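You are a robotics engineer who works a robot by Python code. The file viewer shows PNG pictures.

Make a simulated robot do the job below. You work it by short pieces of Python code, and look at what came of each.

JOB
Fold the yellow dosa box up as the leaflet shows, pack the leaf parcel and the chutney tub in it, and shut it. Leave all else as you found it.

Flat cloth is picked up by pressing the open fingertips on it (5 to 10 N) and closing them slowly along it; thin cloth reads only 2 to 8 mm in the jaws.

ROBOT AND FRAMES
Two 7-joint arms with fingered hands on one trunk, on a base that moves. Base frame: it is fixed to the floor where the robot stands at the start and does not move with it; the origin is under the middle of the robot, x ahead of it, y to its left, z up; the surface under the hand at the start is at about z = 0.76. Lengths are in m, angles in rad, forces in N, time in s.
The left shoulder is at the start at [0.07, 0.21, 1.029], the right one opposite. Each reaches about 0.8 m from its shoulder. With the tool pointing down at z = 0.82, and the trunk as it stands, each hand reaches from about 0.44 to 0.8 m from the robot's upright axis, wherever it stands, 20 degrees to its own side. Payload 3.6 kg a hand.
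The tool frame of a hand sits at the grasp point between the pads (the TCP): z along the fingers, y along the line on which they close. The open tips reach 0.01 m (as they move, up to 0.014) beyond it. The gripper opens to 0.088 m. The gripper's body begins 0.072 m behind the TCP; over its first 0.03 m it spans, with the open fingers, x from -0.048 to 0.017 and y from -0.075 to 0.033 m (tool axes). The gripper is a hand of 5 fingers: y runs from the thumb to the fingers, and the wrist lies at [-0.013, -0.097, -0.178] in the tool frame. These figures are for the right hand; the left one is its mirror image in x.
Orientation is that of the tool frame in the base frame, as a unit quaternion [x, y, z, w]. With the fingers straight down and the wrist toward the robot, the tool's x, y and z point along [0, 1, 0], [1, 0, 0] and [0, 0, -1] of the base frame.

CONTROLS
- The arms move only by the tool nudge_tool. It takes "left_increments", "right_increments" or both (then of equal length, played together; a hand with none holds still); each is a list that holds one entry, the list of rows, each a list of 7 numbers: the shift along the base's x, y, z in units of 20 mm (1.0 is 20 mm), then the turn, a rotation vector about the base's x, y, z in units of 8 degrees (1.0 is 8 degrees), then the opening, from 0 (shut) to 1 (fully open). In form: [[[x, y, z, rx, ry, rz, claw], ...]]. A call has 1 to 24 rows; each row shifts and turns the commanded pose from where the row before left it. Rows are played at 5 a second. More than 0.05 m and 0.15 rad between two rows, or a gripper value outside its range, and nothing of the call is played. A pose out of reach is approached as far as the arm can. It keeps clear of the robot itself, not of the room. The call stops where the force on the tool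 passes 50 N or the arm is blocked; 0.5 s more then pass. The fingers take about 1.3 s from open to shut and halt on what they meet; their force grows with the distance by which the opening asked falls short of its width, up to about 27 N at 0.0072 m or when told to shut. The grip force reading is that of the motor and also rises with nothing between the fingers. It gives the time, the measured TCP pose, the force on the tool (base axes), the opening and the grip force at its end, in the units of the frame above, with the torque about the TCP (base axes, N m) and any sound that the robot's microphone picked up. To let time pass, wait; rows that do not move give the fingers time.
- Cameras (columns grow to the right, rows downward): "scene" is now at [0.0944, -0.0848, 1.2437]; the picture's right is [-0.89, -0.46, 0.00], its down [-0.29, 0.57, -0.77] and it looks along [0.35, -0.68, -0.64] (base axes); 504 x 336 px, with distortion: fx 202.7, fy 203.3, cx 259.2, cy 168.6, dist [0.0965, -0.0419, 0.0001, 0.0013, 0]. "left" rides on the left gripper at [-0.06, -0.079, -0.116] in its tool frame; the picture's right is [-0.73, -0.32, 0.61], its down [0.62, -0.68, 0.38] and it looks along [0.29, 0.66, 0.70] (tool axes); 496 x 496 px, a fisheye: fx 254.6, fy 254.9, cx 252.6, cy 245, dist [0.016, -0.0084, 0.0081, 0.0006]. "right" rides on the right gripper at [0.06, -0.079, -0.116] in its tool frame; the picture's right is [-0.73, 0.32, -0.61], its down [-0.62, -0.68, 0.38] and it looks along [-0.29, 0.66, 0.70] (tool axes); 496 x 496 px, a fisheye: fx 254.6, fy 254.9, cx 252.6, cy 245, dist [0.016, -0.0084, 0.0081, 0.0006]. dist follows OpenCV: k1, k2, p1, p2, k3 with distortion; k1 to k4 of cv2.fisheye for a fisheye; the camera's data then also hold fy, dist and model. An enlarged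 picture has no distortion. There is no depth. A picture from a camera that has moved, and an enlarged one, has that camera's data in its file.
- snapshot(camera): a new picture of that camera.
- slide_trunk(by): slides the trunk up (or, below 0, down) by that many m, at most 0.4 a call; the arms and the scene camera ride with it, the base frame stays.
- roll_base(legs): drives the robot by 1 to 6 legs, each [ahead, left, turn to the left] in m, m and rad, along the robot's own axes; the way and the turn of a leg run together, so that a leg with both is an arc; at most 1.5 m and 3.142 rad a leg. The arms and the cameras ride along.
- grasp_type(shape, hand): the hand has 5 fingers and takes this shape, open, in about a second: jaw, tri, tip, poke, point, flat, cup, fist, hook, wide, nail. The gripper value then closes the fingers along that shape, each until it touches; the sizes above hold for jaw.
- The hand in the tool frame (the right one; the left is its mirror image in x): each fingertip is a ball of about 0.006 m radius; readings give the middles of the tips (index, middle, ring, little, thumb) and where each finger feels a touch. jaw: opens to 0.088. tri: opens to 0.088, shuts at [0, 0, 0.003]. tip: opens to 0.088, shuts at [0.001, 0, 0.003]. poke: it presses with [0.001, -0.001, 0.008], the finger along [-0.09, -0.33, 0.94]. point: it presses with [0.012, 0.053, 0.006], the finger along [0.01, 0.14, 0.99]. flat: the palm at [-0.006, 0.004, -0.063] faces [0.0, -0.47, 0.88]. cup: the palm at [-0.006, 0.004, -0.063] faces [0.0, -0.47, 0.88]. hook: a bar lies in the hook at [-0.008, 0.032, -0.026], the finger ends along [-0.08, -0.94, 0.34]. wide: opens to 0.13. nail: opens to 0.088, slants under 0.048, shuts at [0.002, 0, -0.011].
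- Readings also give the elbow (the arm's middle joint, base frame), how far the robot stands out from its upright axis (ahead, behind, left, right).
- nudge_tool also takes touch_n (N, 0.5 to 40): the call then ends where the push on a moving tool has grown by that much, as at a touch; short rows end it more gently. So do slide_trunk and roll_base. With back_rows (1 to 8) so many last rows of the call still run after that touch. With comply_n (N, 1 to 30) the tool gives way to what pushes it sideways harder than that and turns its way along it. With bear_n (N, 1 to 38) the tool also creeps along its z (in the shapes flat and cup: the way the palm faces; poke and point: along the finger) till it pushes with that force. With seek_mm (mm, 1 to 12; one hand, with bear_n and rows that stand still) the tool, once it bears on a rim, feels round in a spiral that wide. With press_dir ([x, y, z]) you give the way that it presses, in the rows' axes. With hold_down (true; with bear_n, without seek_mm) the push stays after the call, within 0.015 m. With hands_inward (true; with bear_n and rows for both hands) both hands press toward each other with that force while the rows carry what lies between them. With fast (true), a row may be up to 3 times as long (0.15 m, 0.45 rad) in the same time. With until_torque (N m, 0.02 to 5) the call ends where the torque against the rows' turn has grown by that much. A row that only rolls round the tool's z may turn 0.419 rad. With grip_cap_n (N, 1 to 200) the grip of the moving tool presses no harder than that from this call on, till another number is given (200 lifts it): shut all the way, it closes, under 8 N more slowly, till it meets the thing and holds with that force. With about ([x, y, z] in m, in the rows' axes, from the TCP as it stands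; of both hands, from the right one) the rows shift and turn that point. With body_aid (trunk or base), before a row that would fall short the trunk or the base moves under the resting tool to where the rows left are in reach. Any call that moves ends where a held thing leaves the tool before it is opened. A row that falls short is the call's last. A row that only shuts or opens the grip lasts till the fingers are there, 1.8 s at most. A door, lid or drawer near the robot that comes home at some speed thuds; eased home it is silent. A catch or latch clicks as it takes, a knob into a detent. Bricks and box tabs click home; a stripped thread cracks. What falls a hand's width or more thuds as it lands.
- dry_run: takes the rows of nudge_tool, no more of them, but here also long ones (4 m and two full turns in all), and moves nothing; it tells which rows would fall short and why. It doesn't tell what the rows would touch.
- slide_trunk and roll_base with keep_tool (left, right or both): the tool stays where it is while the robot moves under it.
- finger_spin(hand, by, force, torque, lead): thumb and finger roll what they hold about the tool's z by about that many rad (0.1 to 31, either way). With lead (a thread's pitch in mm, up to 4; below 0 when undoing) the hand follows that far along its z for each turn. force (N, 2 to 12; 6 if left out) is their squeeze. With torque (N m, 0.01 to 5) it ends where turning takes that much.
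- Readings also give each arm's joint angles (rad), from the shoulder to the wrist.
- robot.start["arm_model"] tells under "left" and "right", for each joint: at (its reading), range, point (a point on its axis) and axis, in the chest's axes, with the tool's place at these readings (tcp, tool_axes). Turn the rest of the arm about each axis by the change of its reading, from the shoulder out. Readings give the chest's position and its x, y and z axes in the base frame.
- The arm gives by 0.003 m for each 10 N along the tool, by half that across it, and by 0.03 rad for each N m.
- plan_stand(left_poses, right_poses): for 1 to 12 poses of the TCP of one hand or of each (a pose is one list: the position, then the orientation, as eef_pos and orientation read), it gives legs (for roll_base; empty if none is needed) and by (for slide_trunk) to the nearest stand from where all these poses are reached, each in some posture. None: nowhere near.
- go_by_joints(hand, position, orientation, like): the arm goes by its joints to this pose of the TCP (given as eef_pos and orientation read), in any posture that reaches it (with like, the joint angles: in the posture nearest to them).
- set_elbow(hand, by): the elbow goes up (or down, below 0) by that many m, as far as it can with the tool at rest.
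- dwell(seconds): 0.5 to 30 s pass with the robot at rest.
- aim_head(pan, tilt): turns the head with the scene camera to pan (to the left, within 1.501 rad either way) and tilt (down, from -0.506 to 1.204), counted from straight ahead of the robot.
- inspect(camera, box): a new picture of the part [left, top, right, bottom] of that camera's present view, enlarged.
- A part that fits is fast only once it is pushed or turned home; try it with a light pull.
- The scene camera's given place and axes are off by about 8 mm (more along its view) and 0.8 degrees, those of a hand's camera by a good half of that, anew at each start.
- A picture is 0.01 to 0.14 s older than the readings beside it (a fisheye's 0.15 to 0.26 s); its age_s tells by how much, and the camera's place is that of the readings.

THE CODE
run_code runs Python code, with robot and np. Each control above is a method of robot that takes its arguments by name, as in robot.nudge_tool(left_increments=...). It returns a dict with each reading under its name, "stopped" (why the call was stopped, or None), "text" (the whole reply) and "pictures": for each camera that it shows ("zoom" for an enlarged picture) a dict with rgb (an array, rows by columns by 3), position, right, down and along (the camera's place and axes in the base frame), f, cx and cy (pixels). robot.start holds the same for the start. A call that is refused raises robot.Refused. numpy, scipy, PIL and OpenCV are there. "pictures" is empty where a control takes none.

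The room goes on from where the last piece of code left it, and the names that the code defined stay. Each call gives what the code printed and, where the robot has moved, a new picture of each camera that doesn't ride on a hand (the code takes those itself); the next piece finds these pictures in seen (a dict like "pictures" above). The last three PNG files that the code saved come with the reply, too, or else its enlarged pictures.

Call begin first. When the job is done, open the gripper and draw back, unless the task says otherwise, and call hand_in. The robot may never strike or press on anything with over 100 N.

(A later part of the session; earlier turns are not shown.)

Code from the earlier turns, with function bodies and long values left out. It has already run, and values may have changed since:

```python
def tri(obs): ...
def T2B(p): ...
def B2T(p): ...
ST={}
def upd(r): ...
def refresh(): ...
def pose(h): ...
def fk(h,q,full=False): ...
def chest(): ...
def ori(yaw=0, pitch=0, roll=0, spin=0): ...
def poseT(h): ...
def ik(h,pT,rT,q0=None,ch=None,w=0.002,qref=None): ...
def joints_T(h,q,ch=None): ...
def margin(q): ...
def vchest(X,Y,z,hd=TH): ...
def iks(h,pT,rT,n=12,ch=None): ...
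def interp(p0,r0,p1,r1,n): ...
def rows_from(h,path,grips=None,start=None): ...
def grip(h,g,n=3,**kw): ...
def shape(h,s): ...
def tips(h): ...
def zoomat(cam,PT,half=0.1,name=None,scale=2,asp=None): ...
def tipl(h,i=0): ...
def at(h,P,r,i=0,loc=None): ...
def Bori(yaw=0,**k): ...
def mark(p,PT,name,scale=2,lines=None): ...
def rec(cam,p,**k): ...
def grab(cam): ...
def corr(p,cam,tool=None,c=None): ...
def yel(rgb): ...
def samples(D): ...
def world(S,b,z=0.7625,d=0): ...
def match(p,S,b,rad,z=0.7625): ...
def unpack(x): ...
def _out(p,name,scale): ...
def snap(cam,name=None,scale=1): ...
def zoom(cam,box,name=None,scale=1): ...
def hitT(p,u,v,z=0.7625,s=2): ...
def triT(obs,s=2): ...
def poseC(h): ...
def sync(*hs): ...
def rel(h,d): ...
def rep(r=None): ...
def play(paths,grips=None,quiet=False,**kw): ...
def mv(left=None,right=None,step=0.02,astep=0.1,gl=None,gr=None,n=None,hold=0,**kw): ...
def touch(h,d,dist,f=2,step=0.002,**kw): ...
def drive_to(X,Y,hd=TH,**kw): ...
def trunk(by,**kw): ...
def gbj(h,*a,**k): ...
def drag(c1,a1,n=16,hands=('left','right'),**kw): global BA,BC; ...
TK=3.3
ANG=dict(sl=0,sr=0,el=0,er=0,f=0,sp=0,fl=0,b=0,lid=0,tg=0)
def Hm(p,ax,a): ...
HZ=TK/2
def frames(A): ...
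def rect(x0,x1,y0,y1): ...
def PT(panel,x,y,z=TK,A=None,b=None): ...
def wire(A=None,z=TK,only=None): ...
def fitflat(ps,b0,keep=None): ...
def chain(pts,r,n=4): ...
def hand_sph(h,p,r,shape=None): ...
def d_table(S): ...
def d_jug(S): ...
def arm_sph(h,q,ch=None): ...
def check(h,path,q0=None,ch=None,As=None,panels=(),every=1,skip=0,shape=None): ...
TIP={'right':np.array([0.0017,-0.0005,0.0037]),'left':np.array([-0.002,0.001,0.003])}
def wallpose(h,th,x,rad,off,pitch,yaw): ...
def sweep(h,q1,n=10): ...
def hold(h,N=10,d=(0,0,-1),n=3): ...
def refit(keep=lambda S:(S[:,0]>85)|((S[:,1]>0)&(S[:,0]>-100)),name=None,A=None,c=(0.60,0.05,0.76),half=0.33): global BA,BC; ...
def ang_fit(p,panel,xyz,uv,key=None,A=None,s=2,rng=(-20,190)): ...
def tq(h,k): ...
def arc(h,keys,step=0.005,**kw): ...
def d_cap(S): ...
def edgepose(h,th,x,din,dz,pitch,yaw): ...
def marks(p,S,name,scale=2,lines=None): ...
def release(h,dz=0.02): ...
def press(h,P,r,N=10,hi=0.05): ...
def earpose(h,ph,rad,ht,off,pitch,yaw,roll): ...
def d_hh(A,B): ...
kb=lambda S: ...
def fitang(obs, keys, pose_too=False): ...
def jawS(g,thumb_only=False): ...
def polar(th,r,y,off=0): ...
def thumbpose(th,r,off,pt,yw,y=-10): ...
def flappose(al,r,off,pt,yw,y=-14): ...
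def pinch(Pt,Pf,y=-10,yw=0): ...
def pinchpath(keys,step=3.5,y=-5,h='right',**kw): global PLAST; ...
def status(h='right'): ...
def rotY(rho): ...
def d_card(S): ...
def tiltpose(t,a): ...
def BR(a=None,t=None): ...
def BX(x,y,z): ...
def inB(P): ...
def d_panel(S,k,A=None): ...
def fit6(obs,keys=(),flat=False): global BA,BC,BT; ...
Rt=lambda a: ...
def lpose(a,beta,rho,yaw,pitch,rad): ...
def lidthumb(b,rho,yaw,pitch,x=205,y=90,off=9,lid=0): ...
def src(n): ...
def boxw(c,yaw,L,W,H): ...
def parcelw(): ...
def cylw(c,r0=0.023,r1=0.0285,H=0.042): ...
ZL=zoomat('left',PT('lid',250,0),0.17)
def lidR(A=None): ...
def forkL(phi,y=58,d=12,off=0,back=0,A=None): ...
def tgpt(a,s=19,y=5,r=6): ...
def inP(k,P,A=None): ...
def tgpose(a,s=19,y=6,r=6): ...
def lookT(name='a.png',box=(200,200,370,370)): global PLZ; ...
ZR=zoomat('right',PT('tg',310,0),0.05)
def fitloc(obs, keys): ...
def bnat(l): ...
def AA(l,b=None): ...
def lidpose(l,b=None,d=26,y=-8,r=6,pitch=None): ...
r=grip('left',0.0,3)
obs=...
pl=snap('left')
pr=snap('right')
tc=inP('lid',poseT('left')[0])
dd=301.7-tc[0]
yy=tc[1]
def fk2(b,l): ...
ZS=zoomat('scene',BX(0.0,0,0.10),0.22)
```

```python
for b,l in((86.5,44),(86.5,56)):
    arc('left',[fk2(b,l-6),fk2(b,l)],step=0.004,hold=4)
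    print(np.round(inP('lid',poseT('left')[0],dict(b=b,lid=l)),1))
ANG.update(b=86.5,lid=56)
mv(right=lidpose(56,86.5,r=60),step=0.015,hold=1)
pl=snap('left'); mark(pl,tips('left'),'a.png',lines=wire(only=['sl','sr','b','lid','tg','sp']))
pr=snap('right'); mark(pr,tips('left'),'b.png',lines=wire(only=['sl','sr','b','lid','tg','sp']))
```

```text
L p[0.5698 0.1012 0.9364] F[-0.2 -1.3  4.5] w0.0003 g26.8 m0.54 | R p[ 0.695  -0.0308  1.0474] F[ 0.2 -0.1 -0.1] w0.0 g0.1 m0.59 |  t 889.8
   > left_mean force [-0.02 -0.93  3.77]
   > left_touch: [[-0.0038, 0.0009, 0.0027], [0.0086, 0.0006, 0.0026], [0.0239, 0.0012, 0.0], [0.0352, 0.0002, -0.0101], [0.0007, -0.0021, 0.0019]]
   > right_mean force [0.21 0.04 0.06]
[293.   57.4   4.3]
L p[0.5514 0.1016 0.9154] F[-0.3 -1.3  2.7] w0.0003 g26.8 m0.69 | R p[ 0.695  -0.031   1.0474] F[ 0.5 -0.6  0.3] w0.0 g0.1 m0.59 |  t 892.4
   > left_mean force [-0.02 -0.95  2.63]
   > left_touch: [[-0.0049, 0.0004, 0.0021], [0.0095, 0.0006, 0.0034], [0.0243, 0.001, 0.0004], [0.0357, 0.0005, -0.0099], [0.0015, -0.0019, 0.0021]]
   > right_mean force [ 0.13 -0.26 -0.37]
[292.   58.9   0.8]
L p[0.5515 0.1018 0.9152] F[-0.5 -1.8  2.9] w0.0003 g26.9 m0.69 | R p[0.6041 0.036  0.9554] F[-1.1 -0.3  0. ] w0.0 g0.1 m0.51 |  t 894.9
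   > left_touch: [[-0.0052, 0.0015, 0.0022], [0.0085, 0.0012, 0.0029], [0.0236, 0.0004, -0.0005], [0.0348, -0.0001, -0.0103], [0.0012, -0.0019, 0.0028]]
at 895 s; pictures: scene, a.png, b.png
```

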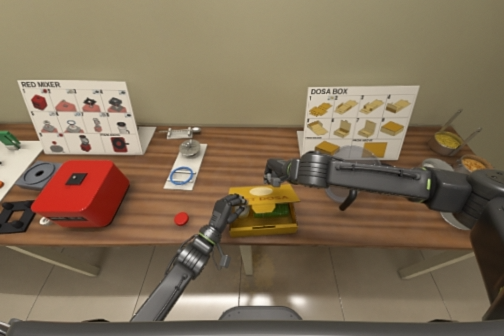

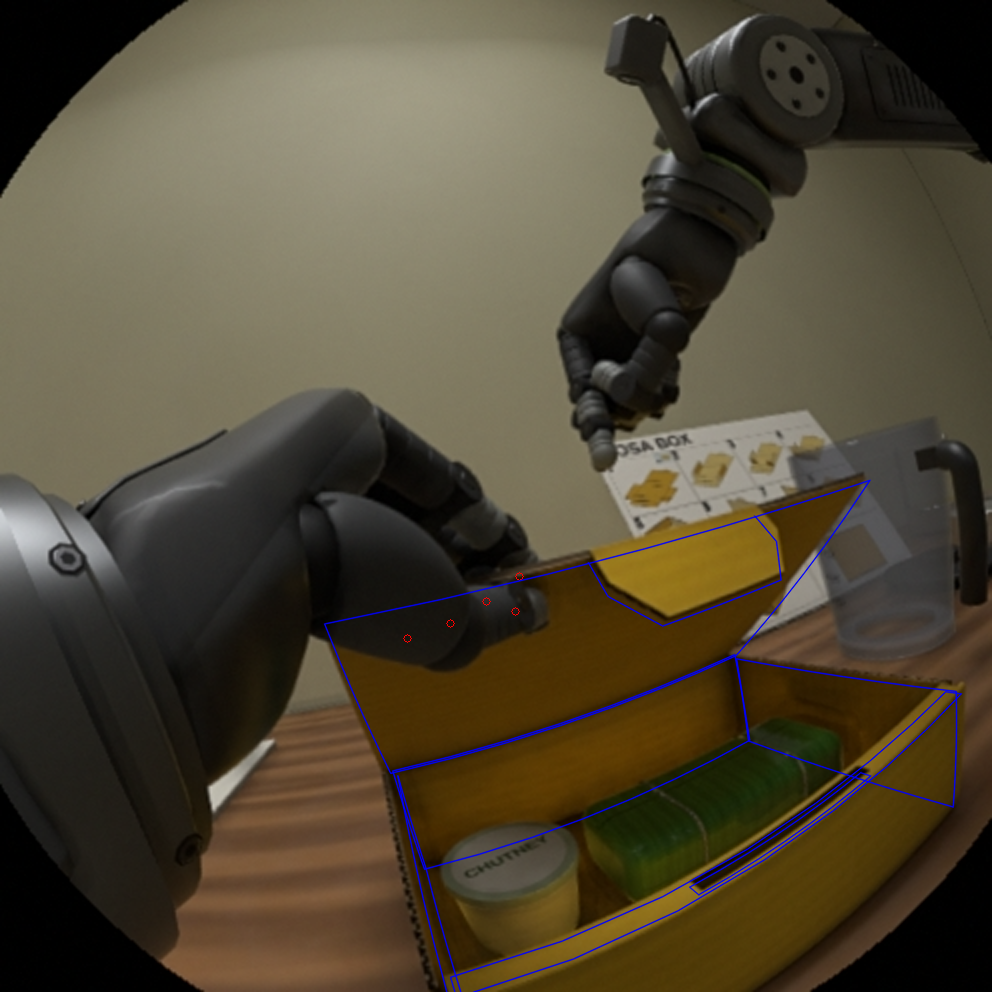

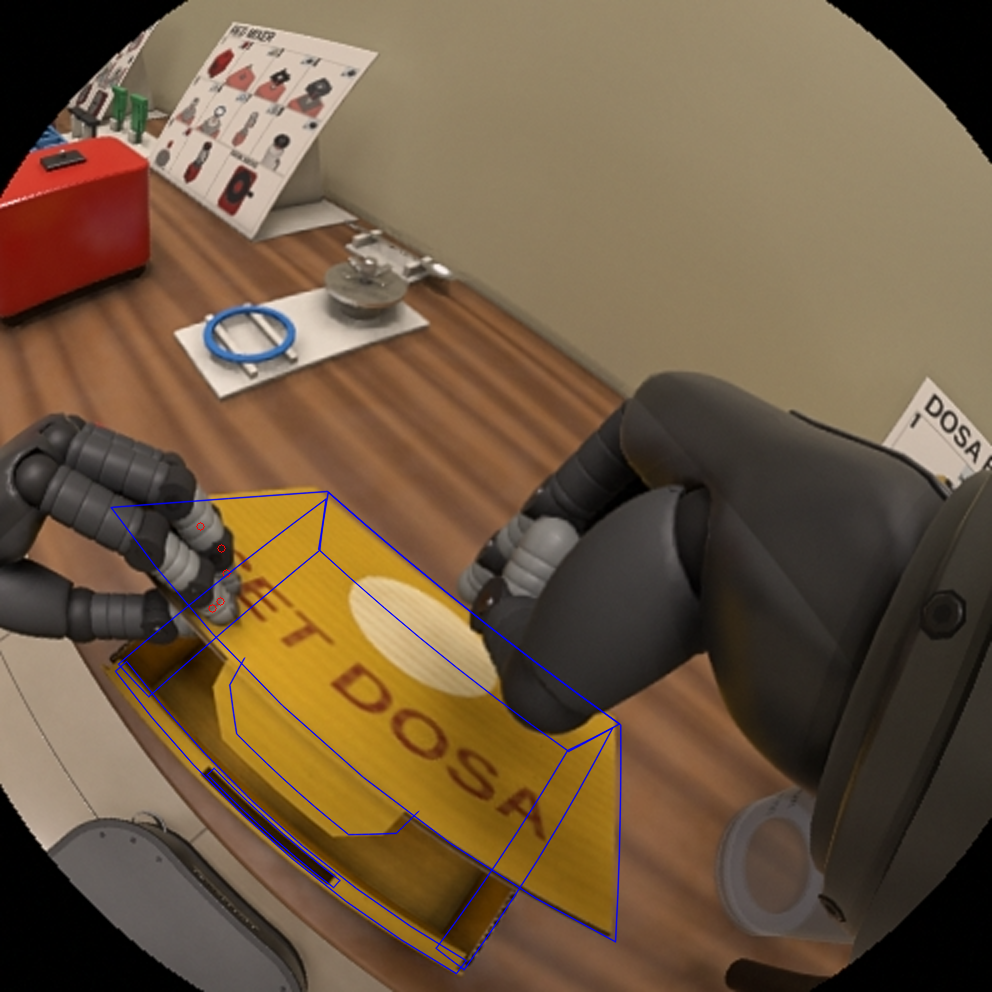

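```python
check('left',[fk2(86.5,68),(fk2(86.5,68)[0]-fk2(86.5,68)[1].apply([0,0,0.05]),fk2(86.5,68)[1])],As=[dict(b=86.5,lid=68)]*2,panels=('f','sl'),shape='jaw5')
arc('left',[fk2(86.5,62),fk2(86.5,68)],step=0.004,hold=4)
ANG.update(b=86.5,lid=68)
mv(right=lidpose(68,86.5,r=14),step=0.008,hold=2)
r=mv(right=lidpose(68,86.5,r=4.5),step=0.0012,hold=3)
print(np.round(inP('lid',tips('right')[0]),1))
pl=snap('left'); mark(pl,tips('right')[:1],'a.png',lines=wire(only=['sl','sr','b','lid','tg','sp']))
```

```text
0 [0.536 0.1   0.887] e0,0.00 m0.65 tab89(83) jug289 f:26(3) sl:36(7) [-0.3  0.3 -0.4  1.6 -0.2  0.7  0.6]
1 [0.502 0.134 0.902] e0,0.00 m0.72 tab107(3) jug328 f:44(0) sl:50(1) [-0.4  0.3 -0.3  1.7 -0.1  0.7  0.6]
L p[0.5347 0.0996 0.8864] F[ 0.5 -2.3  1.6] w0.0003 g27.2 m0.65 | R p[0.6043 0.0357 0.9554] F[ 0.2 -0.1  0.5] w0.0 g0.0 m0.51 |  t 897.4
   > left_mean force [ 0.64 -1.24  2.14]
   > left_touch: [[-0.004, 0.0006, 0.0026], [0.0087, 0.0007, 0.0036], [0.0242, 0.0008, 0.0002], [0.0352, 0.0002, -0.0097], [0.0007, -0.0025, 0.0013]]
   > right_mean force [-0.19 -0.14 -0.21]
L p[0.5349 0.1    0.8862] F[ 0.3 -1.   0.9] w0.0003 g26.8 m0.65 | R p[0.5595 0.0335 0.8998] F[-0.  -0.7  0.5] w0.0 g0.1 m0.45 |  t 900.0
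   > left_mean force [ 1.21 -0.67  1.36]
   > left_touch: [[-0.0052, 0.0008, 0.0023], [0.0094, 0.0015, 0.0022], [0.0223, 0.0022, -0.0009], [0.0343, -0.0002, -0.0102], [-0.0011, -0.0016, 0.002]]
   > right_mean force [0.02 0.02 0.18]
L p[0.5349 0.1001 0.8861] F[ 0.8 -0.6  1.2] w0.0003 g26.6 m0.65 | R p[0.5562 0.0333 0.8907] F[ 0.9  0.1 -0.2] w0.0 g0.1 m0.46 |  t 902.5
   > left_mean force [ 1.02 -0.04  1.37]
   > left_touch: [[-0.0056, 0.0016, 0.0013], [0.0092, 0.0012, 0.003], [0.0232, 0.0012, 0.0], [0.0334, 0.0007, -0.0114], [-0.0006, -0.0021, 0.0019]]
   > right_mean force [-0.09 -0.02 -0.06]
[276.4  -6.5  -6.2]
at 903 s; pictures: scene, a.png
```

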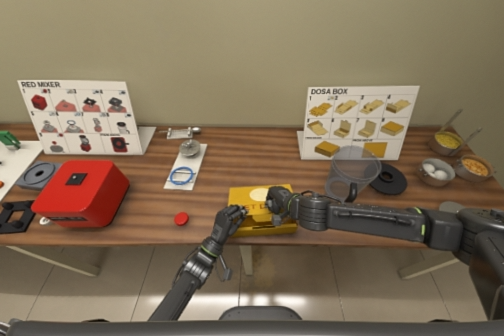

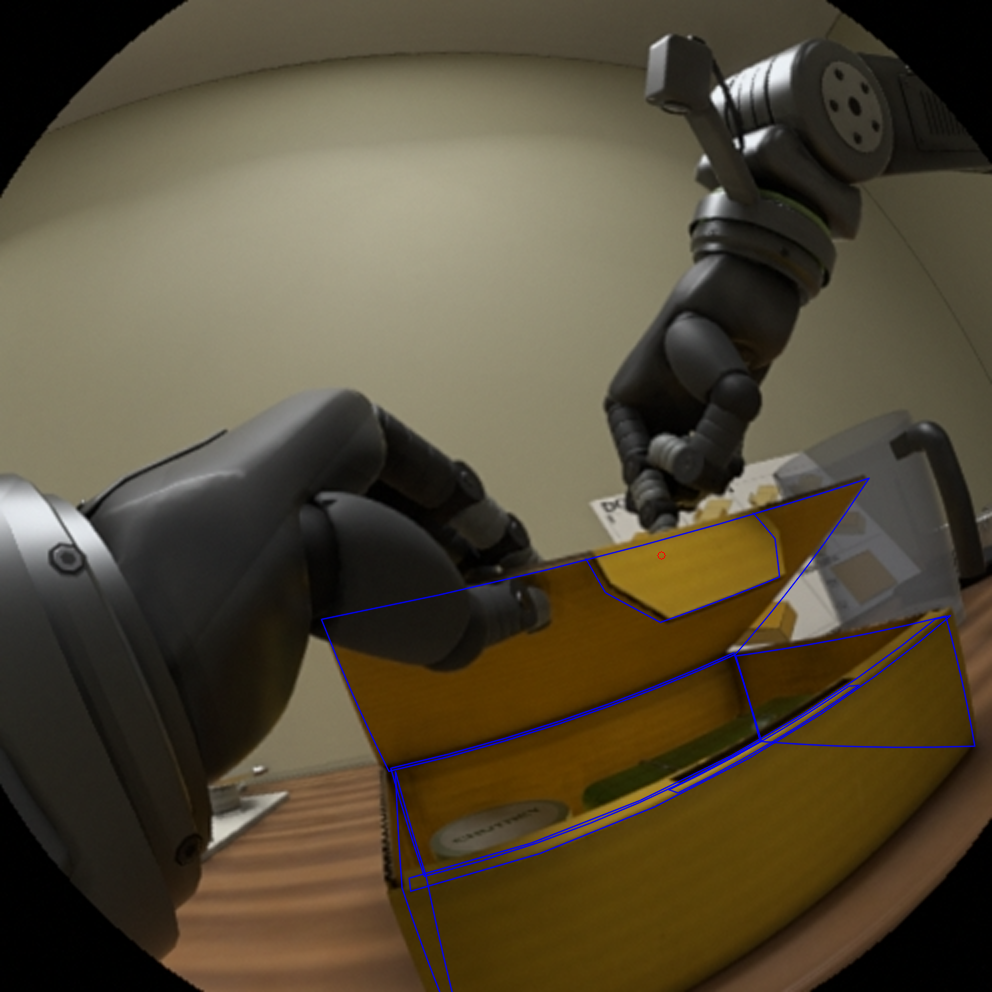

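```python
gs=[0.04,0.08,0.12,0.16,0.2,0.25,0.3,0.3,0.3]
p0,r0=poseC('left')
r=play({'left':[(p0,r0)]*len(gs)},{'left':gs})
r=mv(left=(p0-r0.apply([0,0,0.06]),r0),step=0.005,hold=3)
print(np.round(inP('lid',tips('right')[0]),1))
pl=snap('left'); mark(pl,tips('right')[:1],'a.png',lines=wire(only=['sl','sr','b','lid','tg','sp']))
```

```text
L p[0.5346 0.1003 0.8861] F[-1.   0.5 -0.1] w0.0261 g0.1 m0.65 | R p[0.5561 0.0333 0.8909] F[-0.3  0.2  1.4] w0.0 g0.1 m0.46 |  t 906.2
   > left_mean force [ 0.2  -0.02  0.35]
   > right_mean force [-0.02 -0.08  0.4 ]
   > right_touch: [[0.0012, -0.0011, 0.0065], -, -, -, -]
L p[0.4954 0.1405 0.9044] F[-0.1  0.5 -0.5] w0.0261 g0.1 m0.69 | R p[0.5563 0.0335 0.8909] F[1.1 0.  0.1] w0.0 g0.0 m0.46 |  t 909.5
   > left_mean force [-0.28  0.23  0.23]
   > right_mean force [ 0.74 -0.02  0.14]
   > right_touch: [[0.001, -0.0036, 0.0059], -, -, -, -]
[279.1  -7.8  -6.3]
at 910 s; pictures: scene, a.png
```

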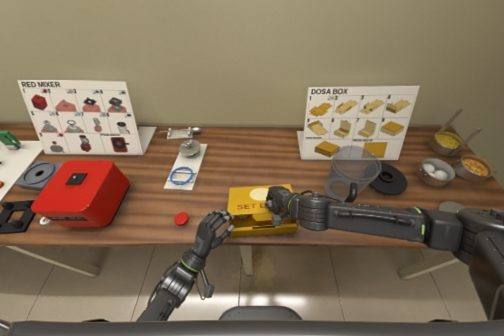

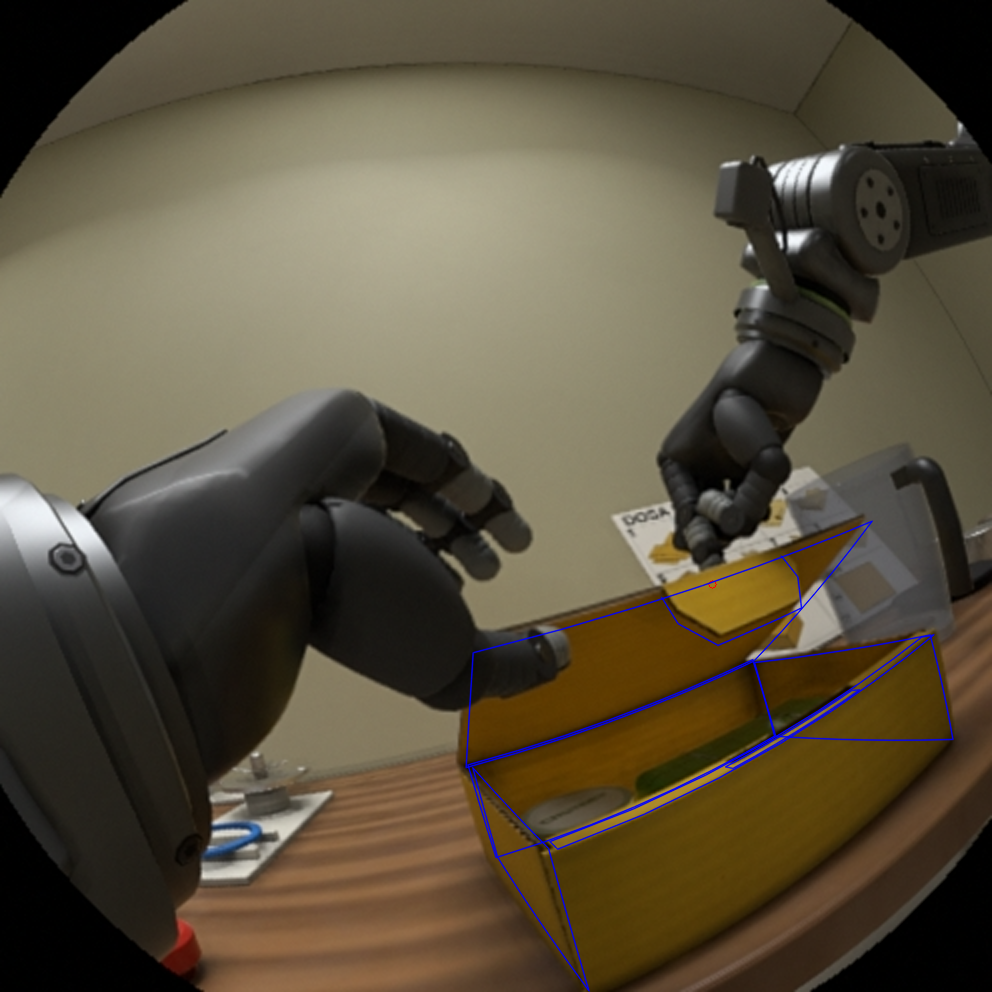

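```python
mv(left=rel('left',[-0.03,0.02,0.0]),step=0.01,quiet=True)
shape('left','poke')
def guide(x,y=14,z=77,yaw=-45,pitch=45): return at('left',BX(x/1000,y/1000,z/1000),Bori(yaw,pitch=pitch),loc=TIP['left'])
ANG.update(b=88,lid=65)
p0,r0=poseC('left')
path=interp(p0,r0,*guide(-125,30,85),4)+[guide(-100),guide(-87)]
AS=[dict(b=88,lid=65)]*4+[dict(b=88,lid=81)]*2
q=check('left',path,As=AS,panels=('f','lid','tg'),skip=1)
RA=np.vstack([hand_sph('right',*poseT('right')),arm_sph('right',np.array(ST['right_joint angles']))])
print([int(1000*d_hh(hand_sph('left',*t),RA)) for t in path])
print([int(1000*d_hh(hand_sph('left',*guide(-87)),hand_sph('right',*lidpose(l,88)))) for l in(81,85,90)])
```

```text
0 [0.464 0.138 0.89 ] e0,0.00 m0.61 tab121(46) jug347 f:72(1) lid:52(23) tg:75(1) [-0.5  0.4 -0.3  1.8 -0.2  0.6  0.6]
1 [0.463 0.116 0.875] e0,0.00 m0.63 tab110(0) jug327 f:60(1) lid:45(23) tg:57(1) [-0.5  0.4 -0.4  1.9 -0.3  0.5  0.6]
2 [0.463 0.093 0.86 ] e0,0.00 m0.63 tab95(0) jug307 f:50(1) lid:44(23) tg:48(1) [-0.5  0.4 -0.5  1.9 -0.4  0.3  0.6]
3 [0.462 0.071 0.845] e0,0.00 m0.61 tab80(0) jug287 f:43(1) lid:45(32) tg:35(23) [-0.4  0.4 -0.6  1.9 -0.4  0.1  0.5]
4 [0.488 0.056 0.837] e0,0.00 m0.69 tab69(0) jug263 f:18(1) lid:15(25) tg:15(23) [-0.3  0.4 -0.6  1.8 -0.4  0.1  0.5]
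5 [0.501 0.057 0.837] e0,0.00 m0.71 tab69(0) jug259 f:10(1) lid:4(35) tg:3(1) [-0.3  0.4 -0.6  1.8 -0.4  0.1  0.6]
[116, 102, 86, 70, 47, 40]
[24, 24, 23]
at 913 s; pictures: scene
```

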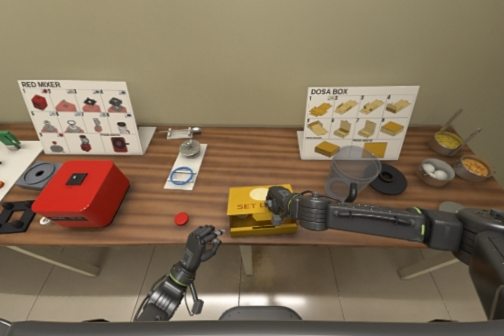

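```python
check('left',[guide(-87,yaw=-25,pitch=50)],As=[dict(b=88,lid=81)],panels=('f','lid','tg'),skip=1)
mv(left=guide(-128,30,95,yaw=-35,pitch=42),step=0.012,quiet=True)
arc('right',[lidpose(l,87,r=4.5) for l in(71,75,79)],step=0.003,hold=4)
ANG.update(b=88,lid=77)
def lookS(a='a.png',b='b.png',half=0.05):
    global ZL,ZR
    ZL=zoomat('left',BX(-0.078,0.0,0.075),half); mark(ZL,[],a,lines=wire(only=['tg'])+wire(z=0,only=['sp']))
    ZR=zoomat('right',BX(-0.078,0.0,0.075),half); mark(ZR,[],b,lines=wire(only=['tg'])+wire(z=0,only=['sp']))
lookS()
```

```text
0 [0.499 0.057 0.837] e0,0.00 m0.34 tab68(46) jug259 f:10(1) lid:12(2) tg:3(1) [-0.5 -0.1 -0.3  1.7 -0.5  0.3  0.2]
L p[0.4572 0.0721 0.8555] F[ 0.3 -0.4  0.6] w0.0 g0.1 m0.51 | R p[0.5435 0.0322 0.8659] F[ 0.6 -0.   0.3] w0.0 g0.0 m0.49 |  t 918.0
   > left_mean force [-0.06 -0.11  0.14]
   > right_mean force [ 0.56 -0.06  0.52]
   > right_touch: [[0.0001, -0.0002, 0.008], -, -, -, -]
at 918 s; pictures: scene, a.png, b.png
```

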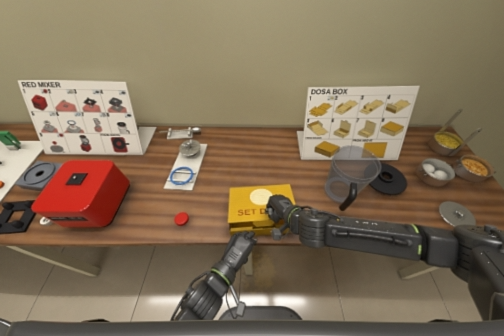

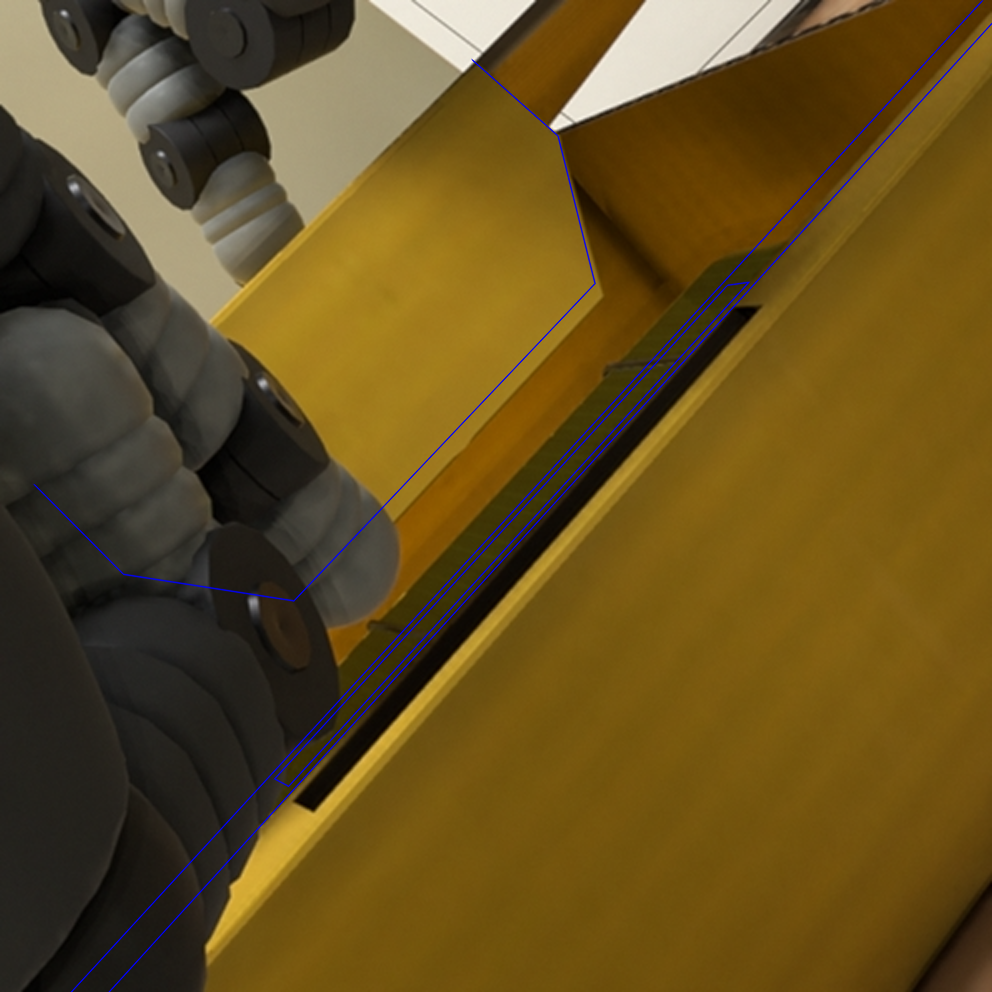

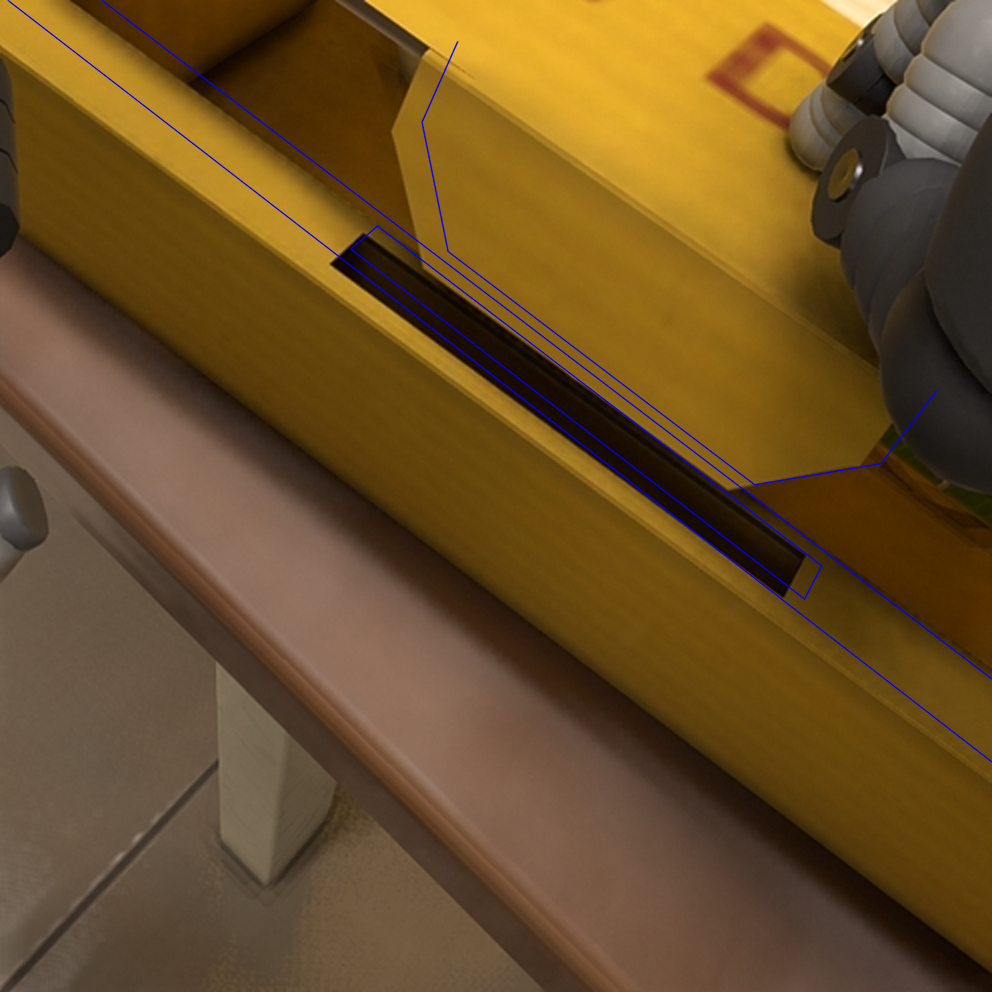

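```python
def T3(a,b): 
    P,e=triT([(ZL,*a),(ZR,*b)]); return np.round(inB(P),1),np.round(e[0]*1000,1)
for nm,a,b in(('slot FL',(315,812),(330,264)),('slot BL',(293,801),(362,233)),('slot FR',(762,308),(784,598)),('slot BR',(738,307),(806,555)),('tip R',(603,295),(727,491))):
    print(nm,T3(a,b))
print(np.round(inB(tips('right')[0]),1))
```

```text
slot FL (array([-82.2,  38.6,  63.9]), np.float64(0.6))
slot BL (array([-76.5,  38.8,  64.4]), np.float64(0.6))
slot FR (array([-80.3, -36.5,  63.7]), np.float64(0.4))
slot BR (array([-74.5, -36.7,  64. ]), np.float64(0.8))
tip R (array([-80.7, -22.7,  78.3]), np.float64(0.5))
[-45.1  -6.5 105.6]
at 918 s; pictures: none, as the robot has not moved
```

```python
t=lidpose(83,87,r=4.5); t=(t[0]+[0.0015,0,0],t[1])
arc('right',[t],step=0.002,hold=4)
ANG.update(b=88,lid=81)
print(np.round(inB(tips('right')[0]),1))
lookS()
```

```text
L p[0.4571 0.072  0.8556] F[-0.1 -0.6 -0.4] w0.0 g0.0 m0.51 | R p[0.5417 0.0313 0.8577] F[-0.2  0.4  1. ] w0.0 g0.1 m0.52 |  t 919.9
   > left_mean force [-0.07  0.17  0.11]
   > right_mean force [-0.39 -0.13  0.88]
   > right_touch: [[0.0, 0.0012, 0.0079], -, -, -, -]
[-46.8  -7.2  97.5]
at 920 s; pictures: scene, a.png, b.png
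```

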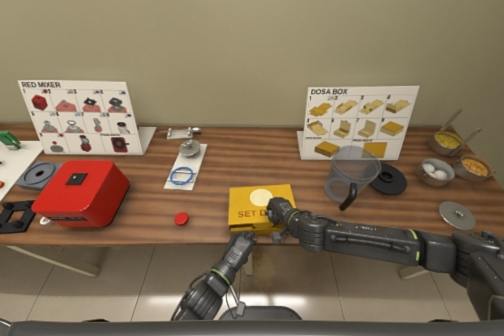

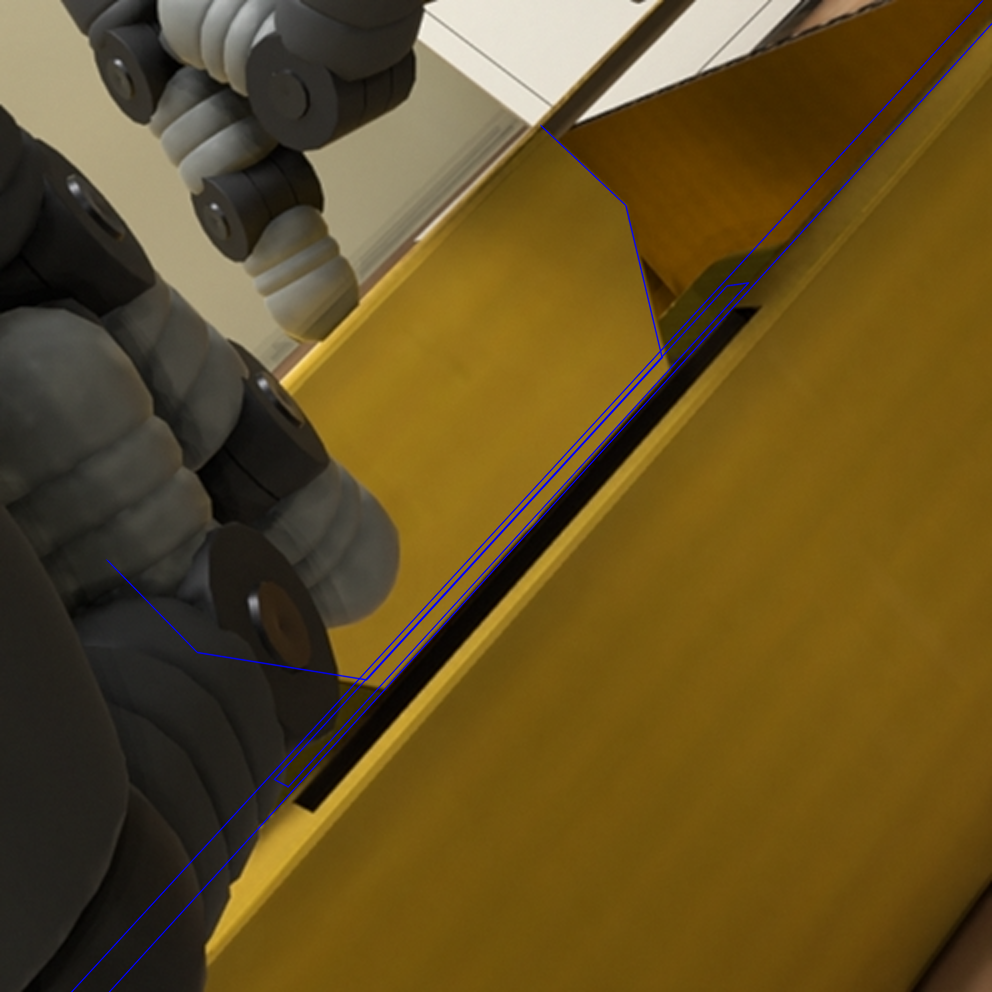

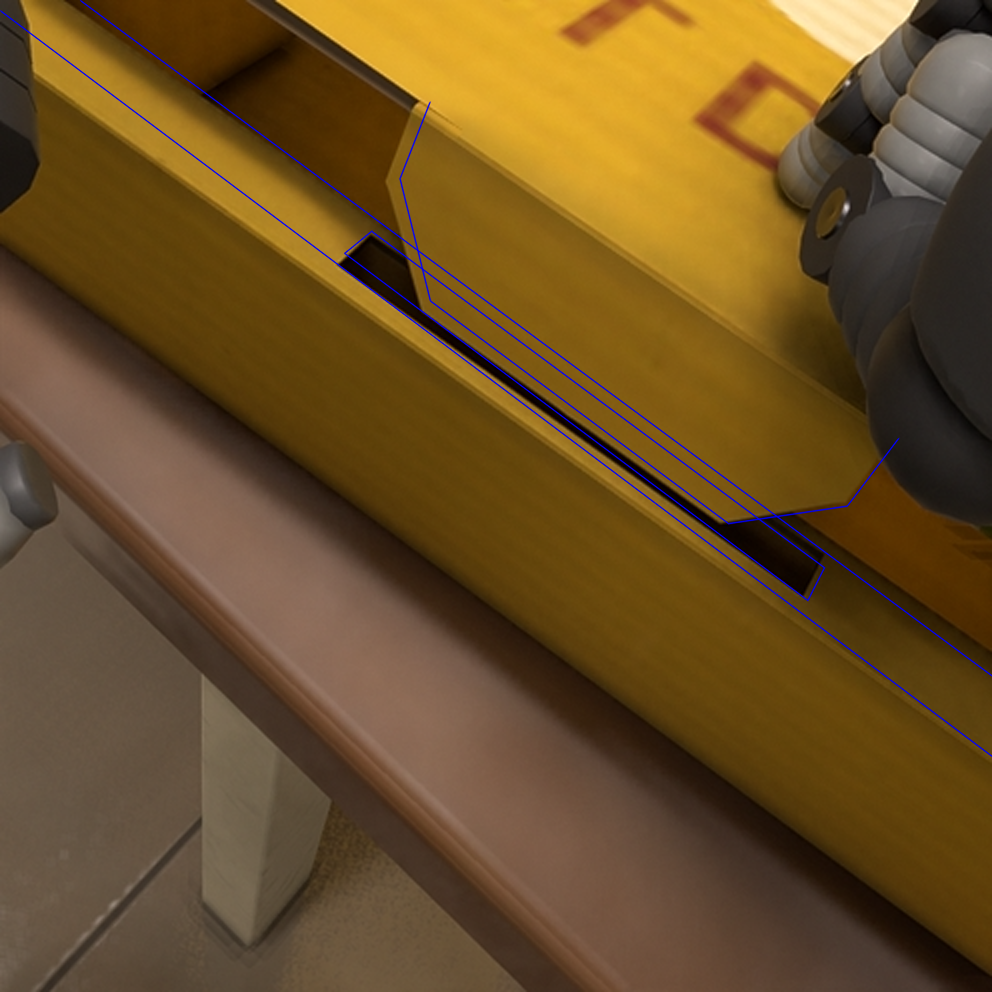

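```python
for nm,a,b in(('slot FL',(315,812),(338,265)),('slot BL',(293,801),(371,234)),('slot FR',(762,308),(803,596)),('slot BR',(738,307),(825,553)),('tip R',(670,368),(722,523)),('tip L',(384,690),(422,309))):
    print(nm,T3(a,b))
```

```text
slot FL (array([-80.2,  38.1,  63.2]), np.float64(0.4))
slot BL (array([-74.3,  38.4,  63.6]), np.float64(0.5))
slot FR (array([-78. , -38. ,  62.9]), np.float64(0.1))
slot BR (array([-72. , -38.3,  63.1]), np.float64(0.5))
tip R (array([-78.5, -24.2,  66.3]), np.float64(0.3))
tip L (array([-79.6,  24.4,  66.2]), np.float64(0.4))
at 920 s; pictures: none, as the robot has not moved
```

```python
def gd(x,z=78): return guide(x,14,z,yaw=-30,pitch=46)
check('left',[gd(-95),gd(-82)],As=[dict(b=88,lid=81)]*2,panels=('f','lid','tg'),skip=2)
mv(left=gd(-97),step=0.006,quiet=True)
mv(left=gd(-87),step=0.002,hold=3)
print(np.round(inB(tips('left')[0]),1))
lookS()
```

```text
0 [0.492 0.056 0.838] e0,0.00 m0.48 tab70(0) jug262 f:20(2) lid:17(23) tg:14(2) [-0.5  0.1 -0.4  1.8 -0.5  0.1  0.3]
1 [0.505 0.057 0.838] e0,0.00 m0.49 tab70(46) jug258 f:15(2) lid:6(3) tg:1(2) [-0.5  0.1 -0.4  1.8 -0.5  0.1  0.3]
L p[0.5005 0.0571 0.8377] F[-0.  -0.4  0.1] w0.0 g0.0 m0.50 | R p[0.5418 0.0313 0.8576] F[-0.7  0.6  1.1] w0.0 g0.0 m0.52 |  t 923.6
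   > left_mean force [-0.41 -0.11 -0.23]
   > right_mean force [ 0.06 -0.07  0.73]
   > right_touch: [[-0.0002, 0.0016, 0.0079], -, -, -, -]
[-88.4  15.3  77.2]
at 924 s; pictures: scene, a.png, b.png
```

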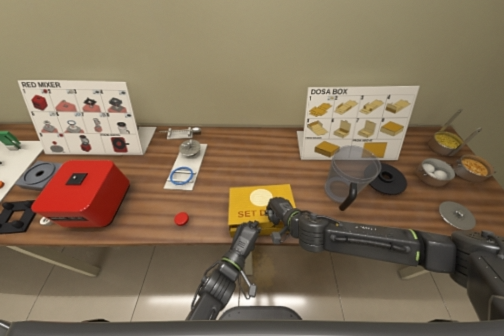

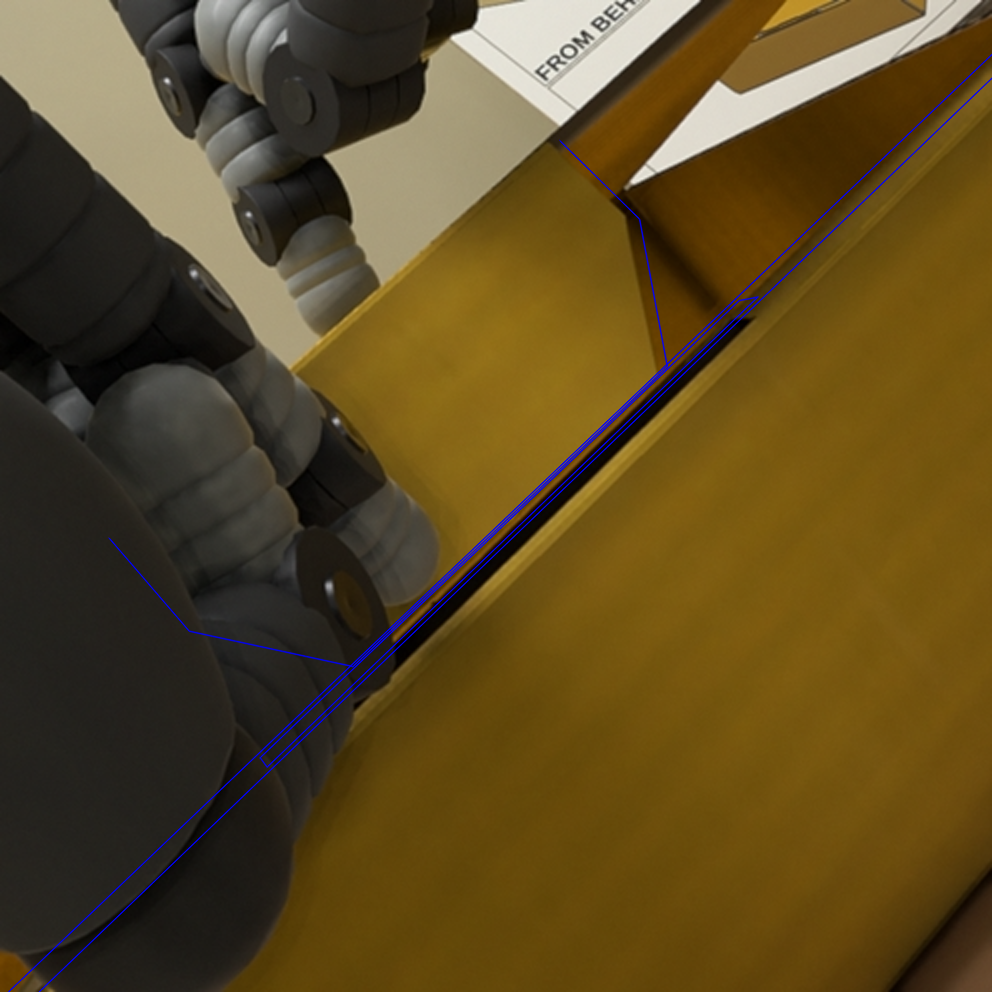

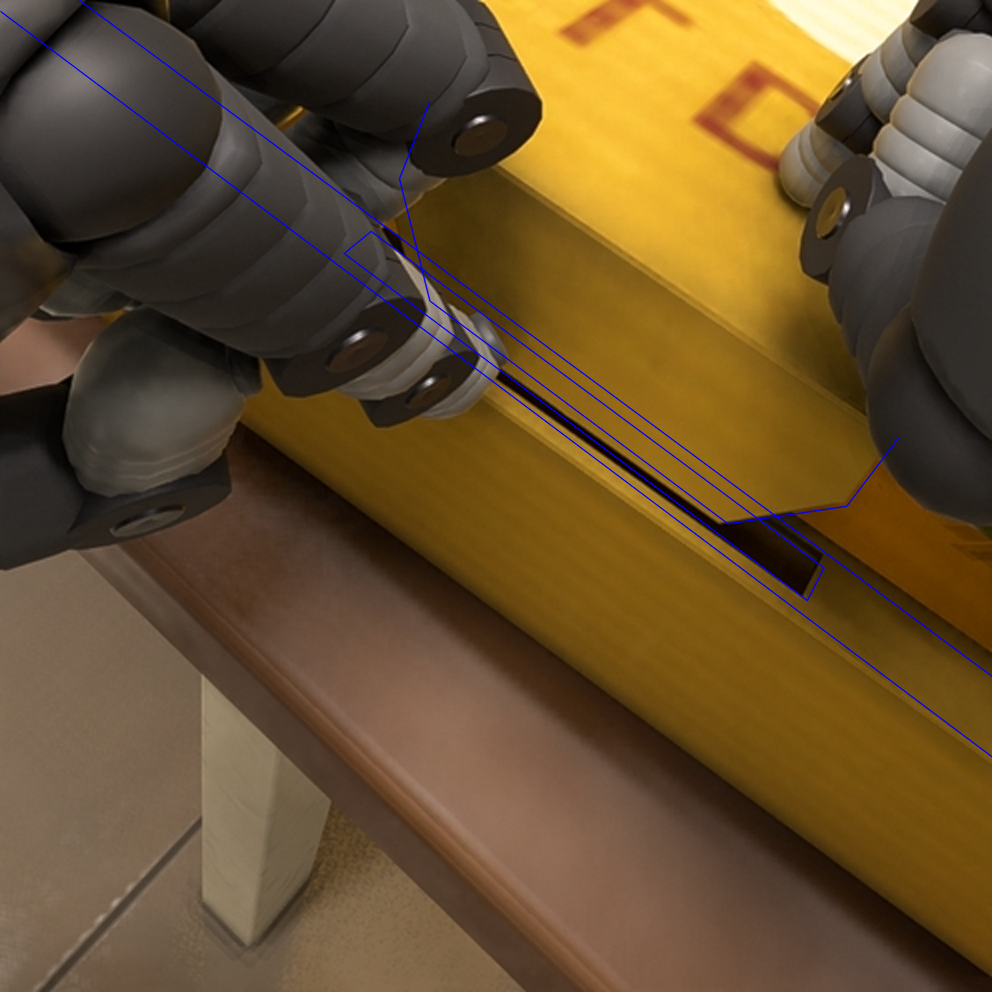

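```python
mv(left=gd(-82.5),step=0.001,hold=3)
print(np.round(inB(tips('left')[0]),1))
ZR=zoomat('right',BX(-0.078,0.0,0.075),0.05,'b.png')
```

```text
L p[0.505  0.0577 0.8367] F[-1.   0.4 -0.2] w0.0 g0.0 m0.50 | R p[0.5418 0.0314 0.8576] F[0.  0.  0.4] w0.0 g0.0 m0.52 |  t 925.3
   > left_mean force [-0.46  0.27  0.24]
   > left_touch: [[0.0025, 0.0016, 0.0082], -, -, -, -]
   > right_mean force [0.09 0.02 0.51]
   > right_touch: [[0.0005, 0.001, 0.008], -, -, -, -]
[-82.6  14.8  76.6]
at 925 s; pictures: scene, b.png
```

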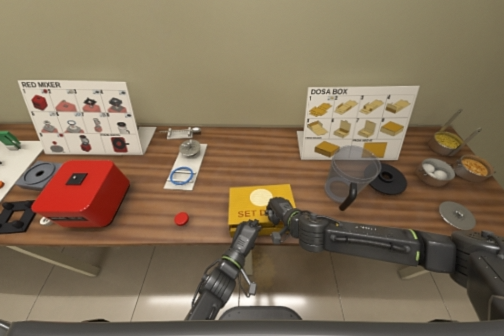

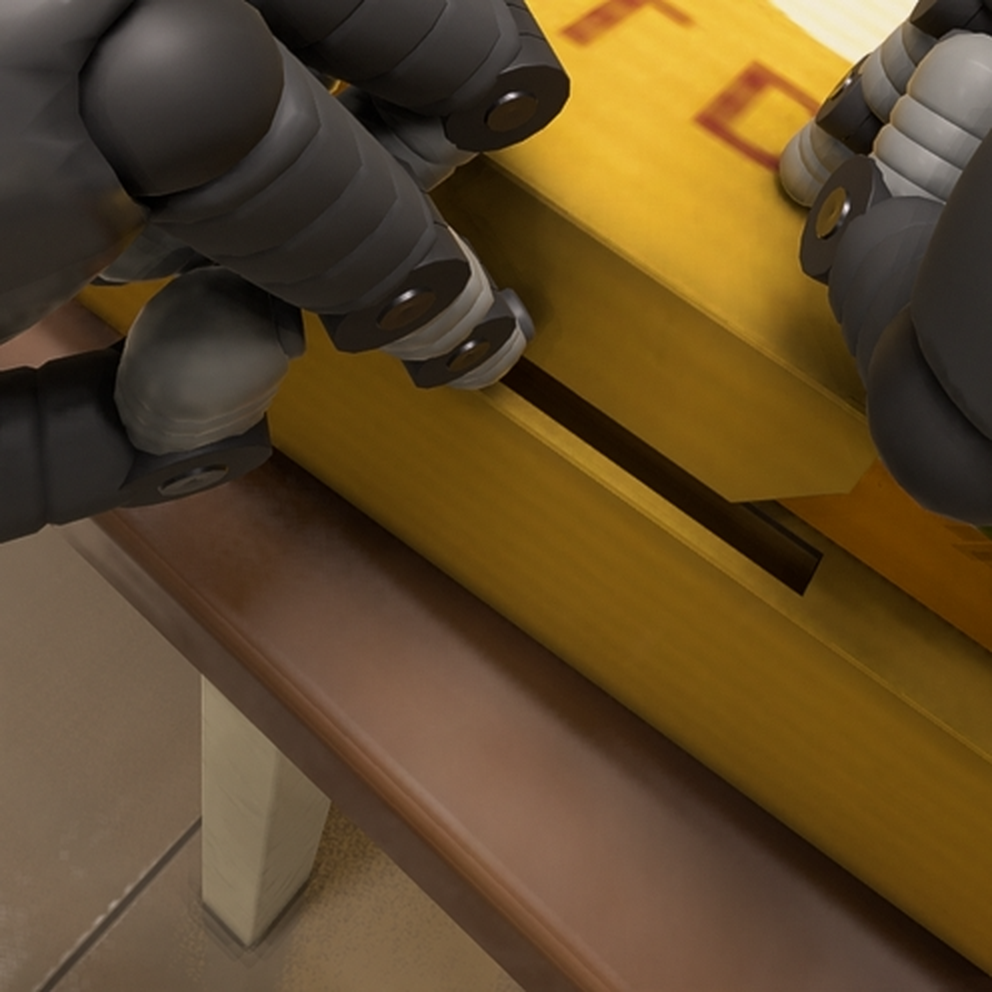

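```python
mv(left=gd(-84.7),step=0.001,hold=3)
print(np.round(inB(tips('left')[0]),1))
ZR=zoomat('right',BX(-0.078,0.0,0.075),0.05,'b.png')
```

```text
L p[0.5029 0.058  0.8367] F[-1.3  0.6  1.4] w0.0 g0.1 m0.50 | R p[0.5419 0.0313 0.8576] F[ 0.8 -0.4  0.9] w0.0 g0.0 m0.52 |  t 927.2
   > left_mean force [-0.14 -0.12 -0.23]
   > right_mean force [0.08 0.09 0.44]
   > right_touch: [[0.0002, 0.0009, 0.0078], -, -, -, -]
[-88.2  15.9  74.9]
at 927 s; pictures: scene, b.png
```

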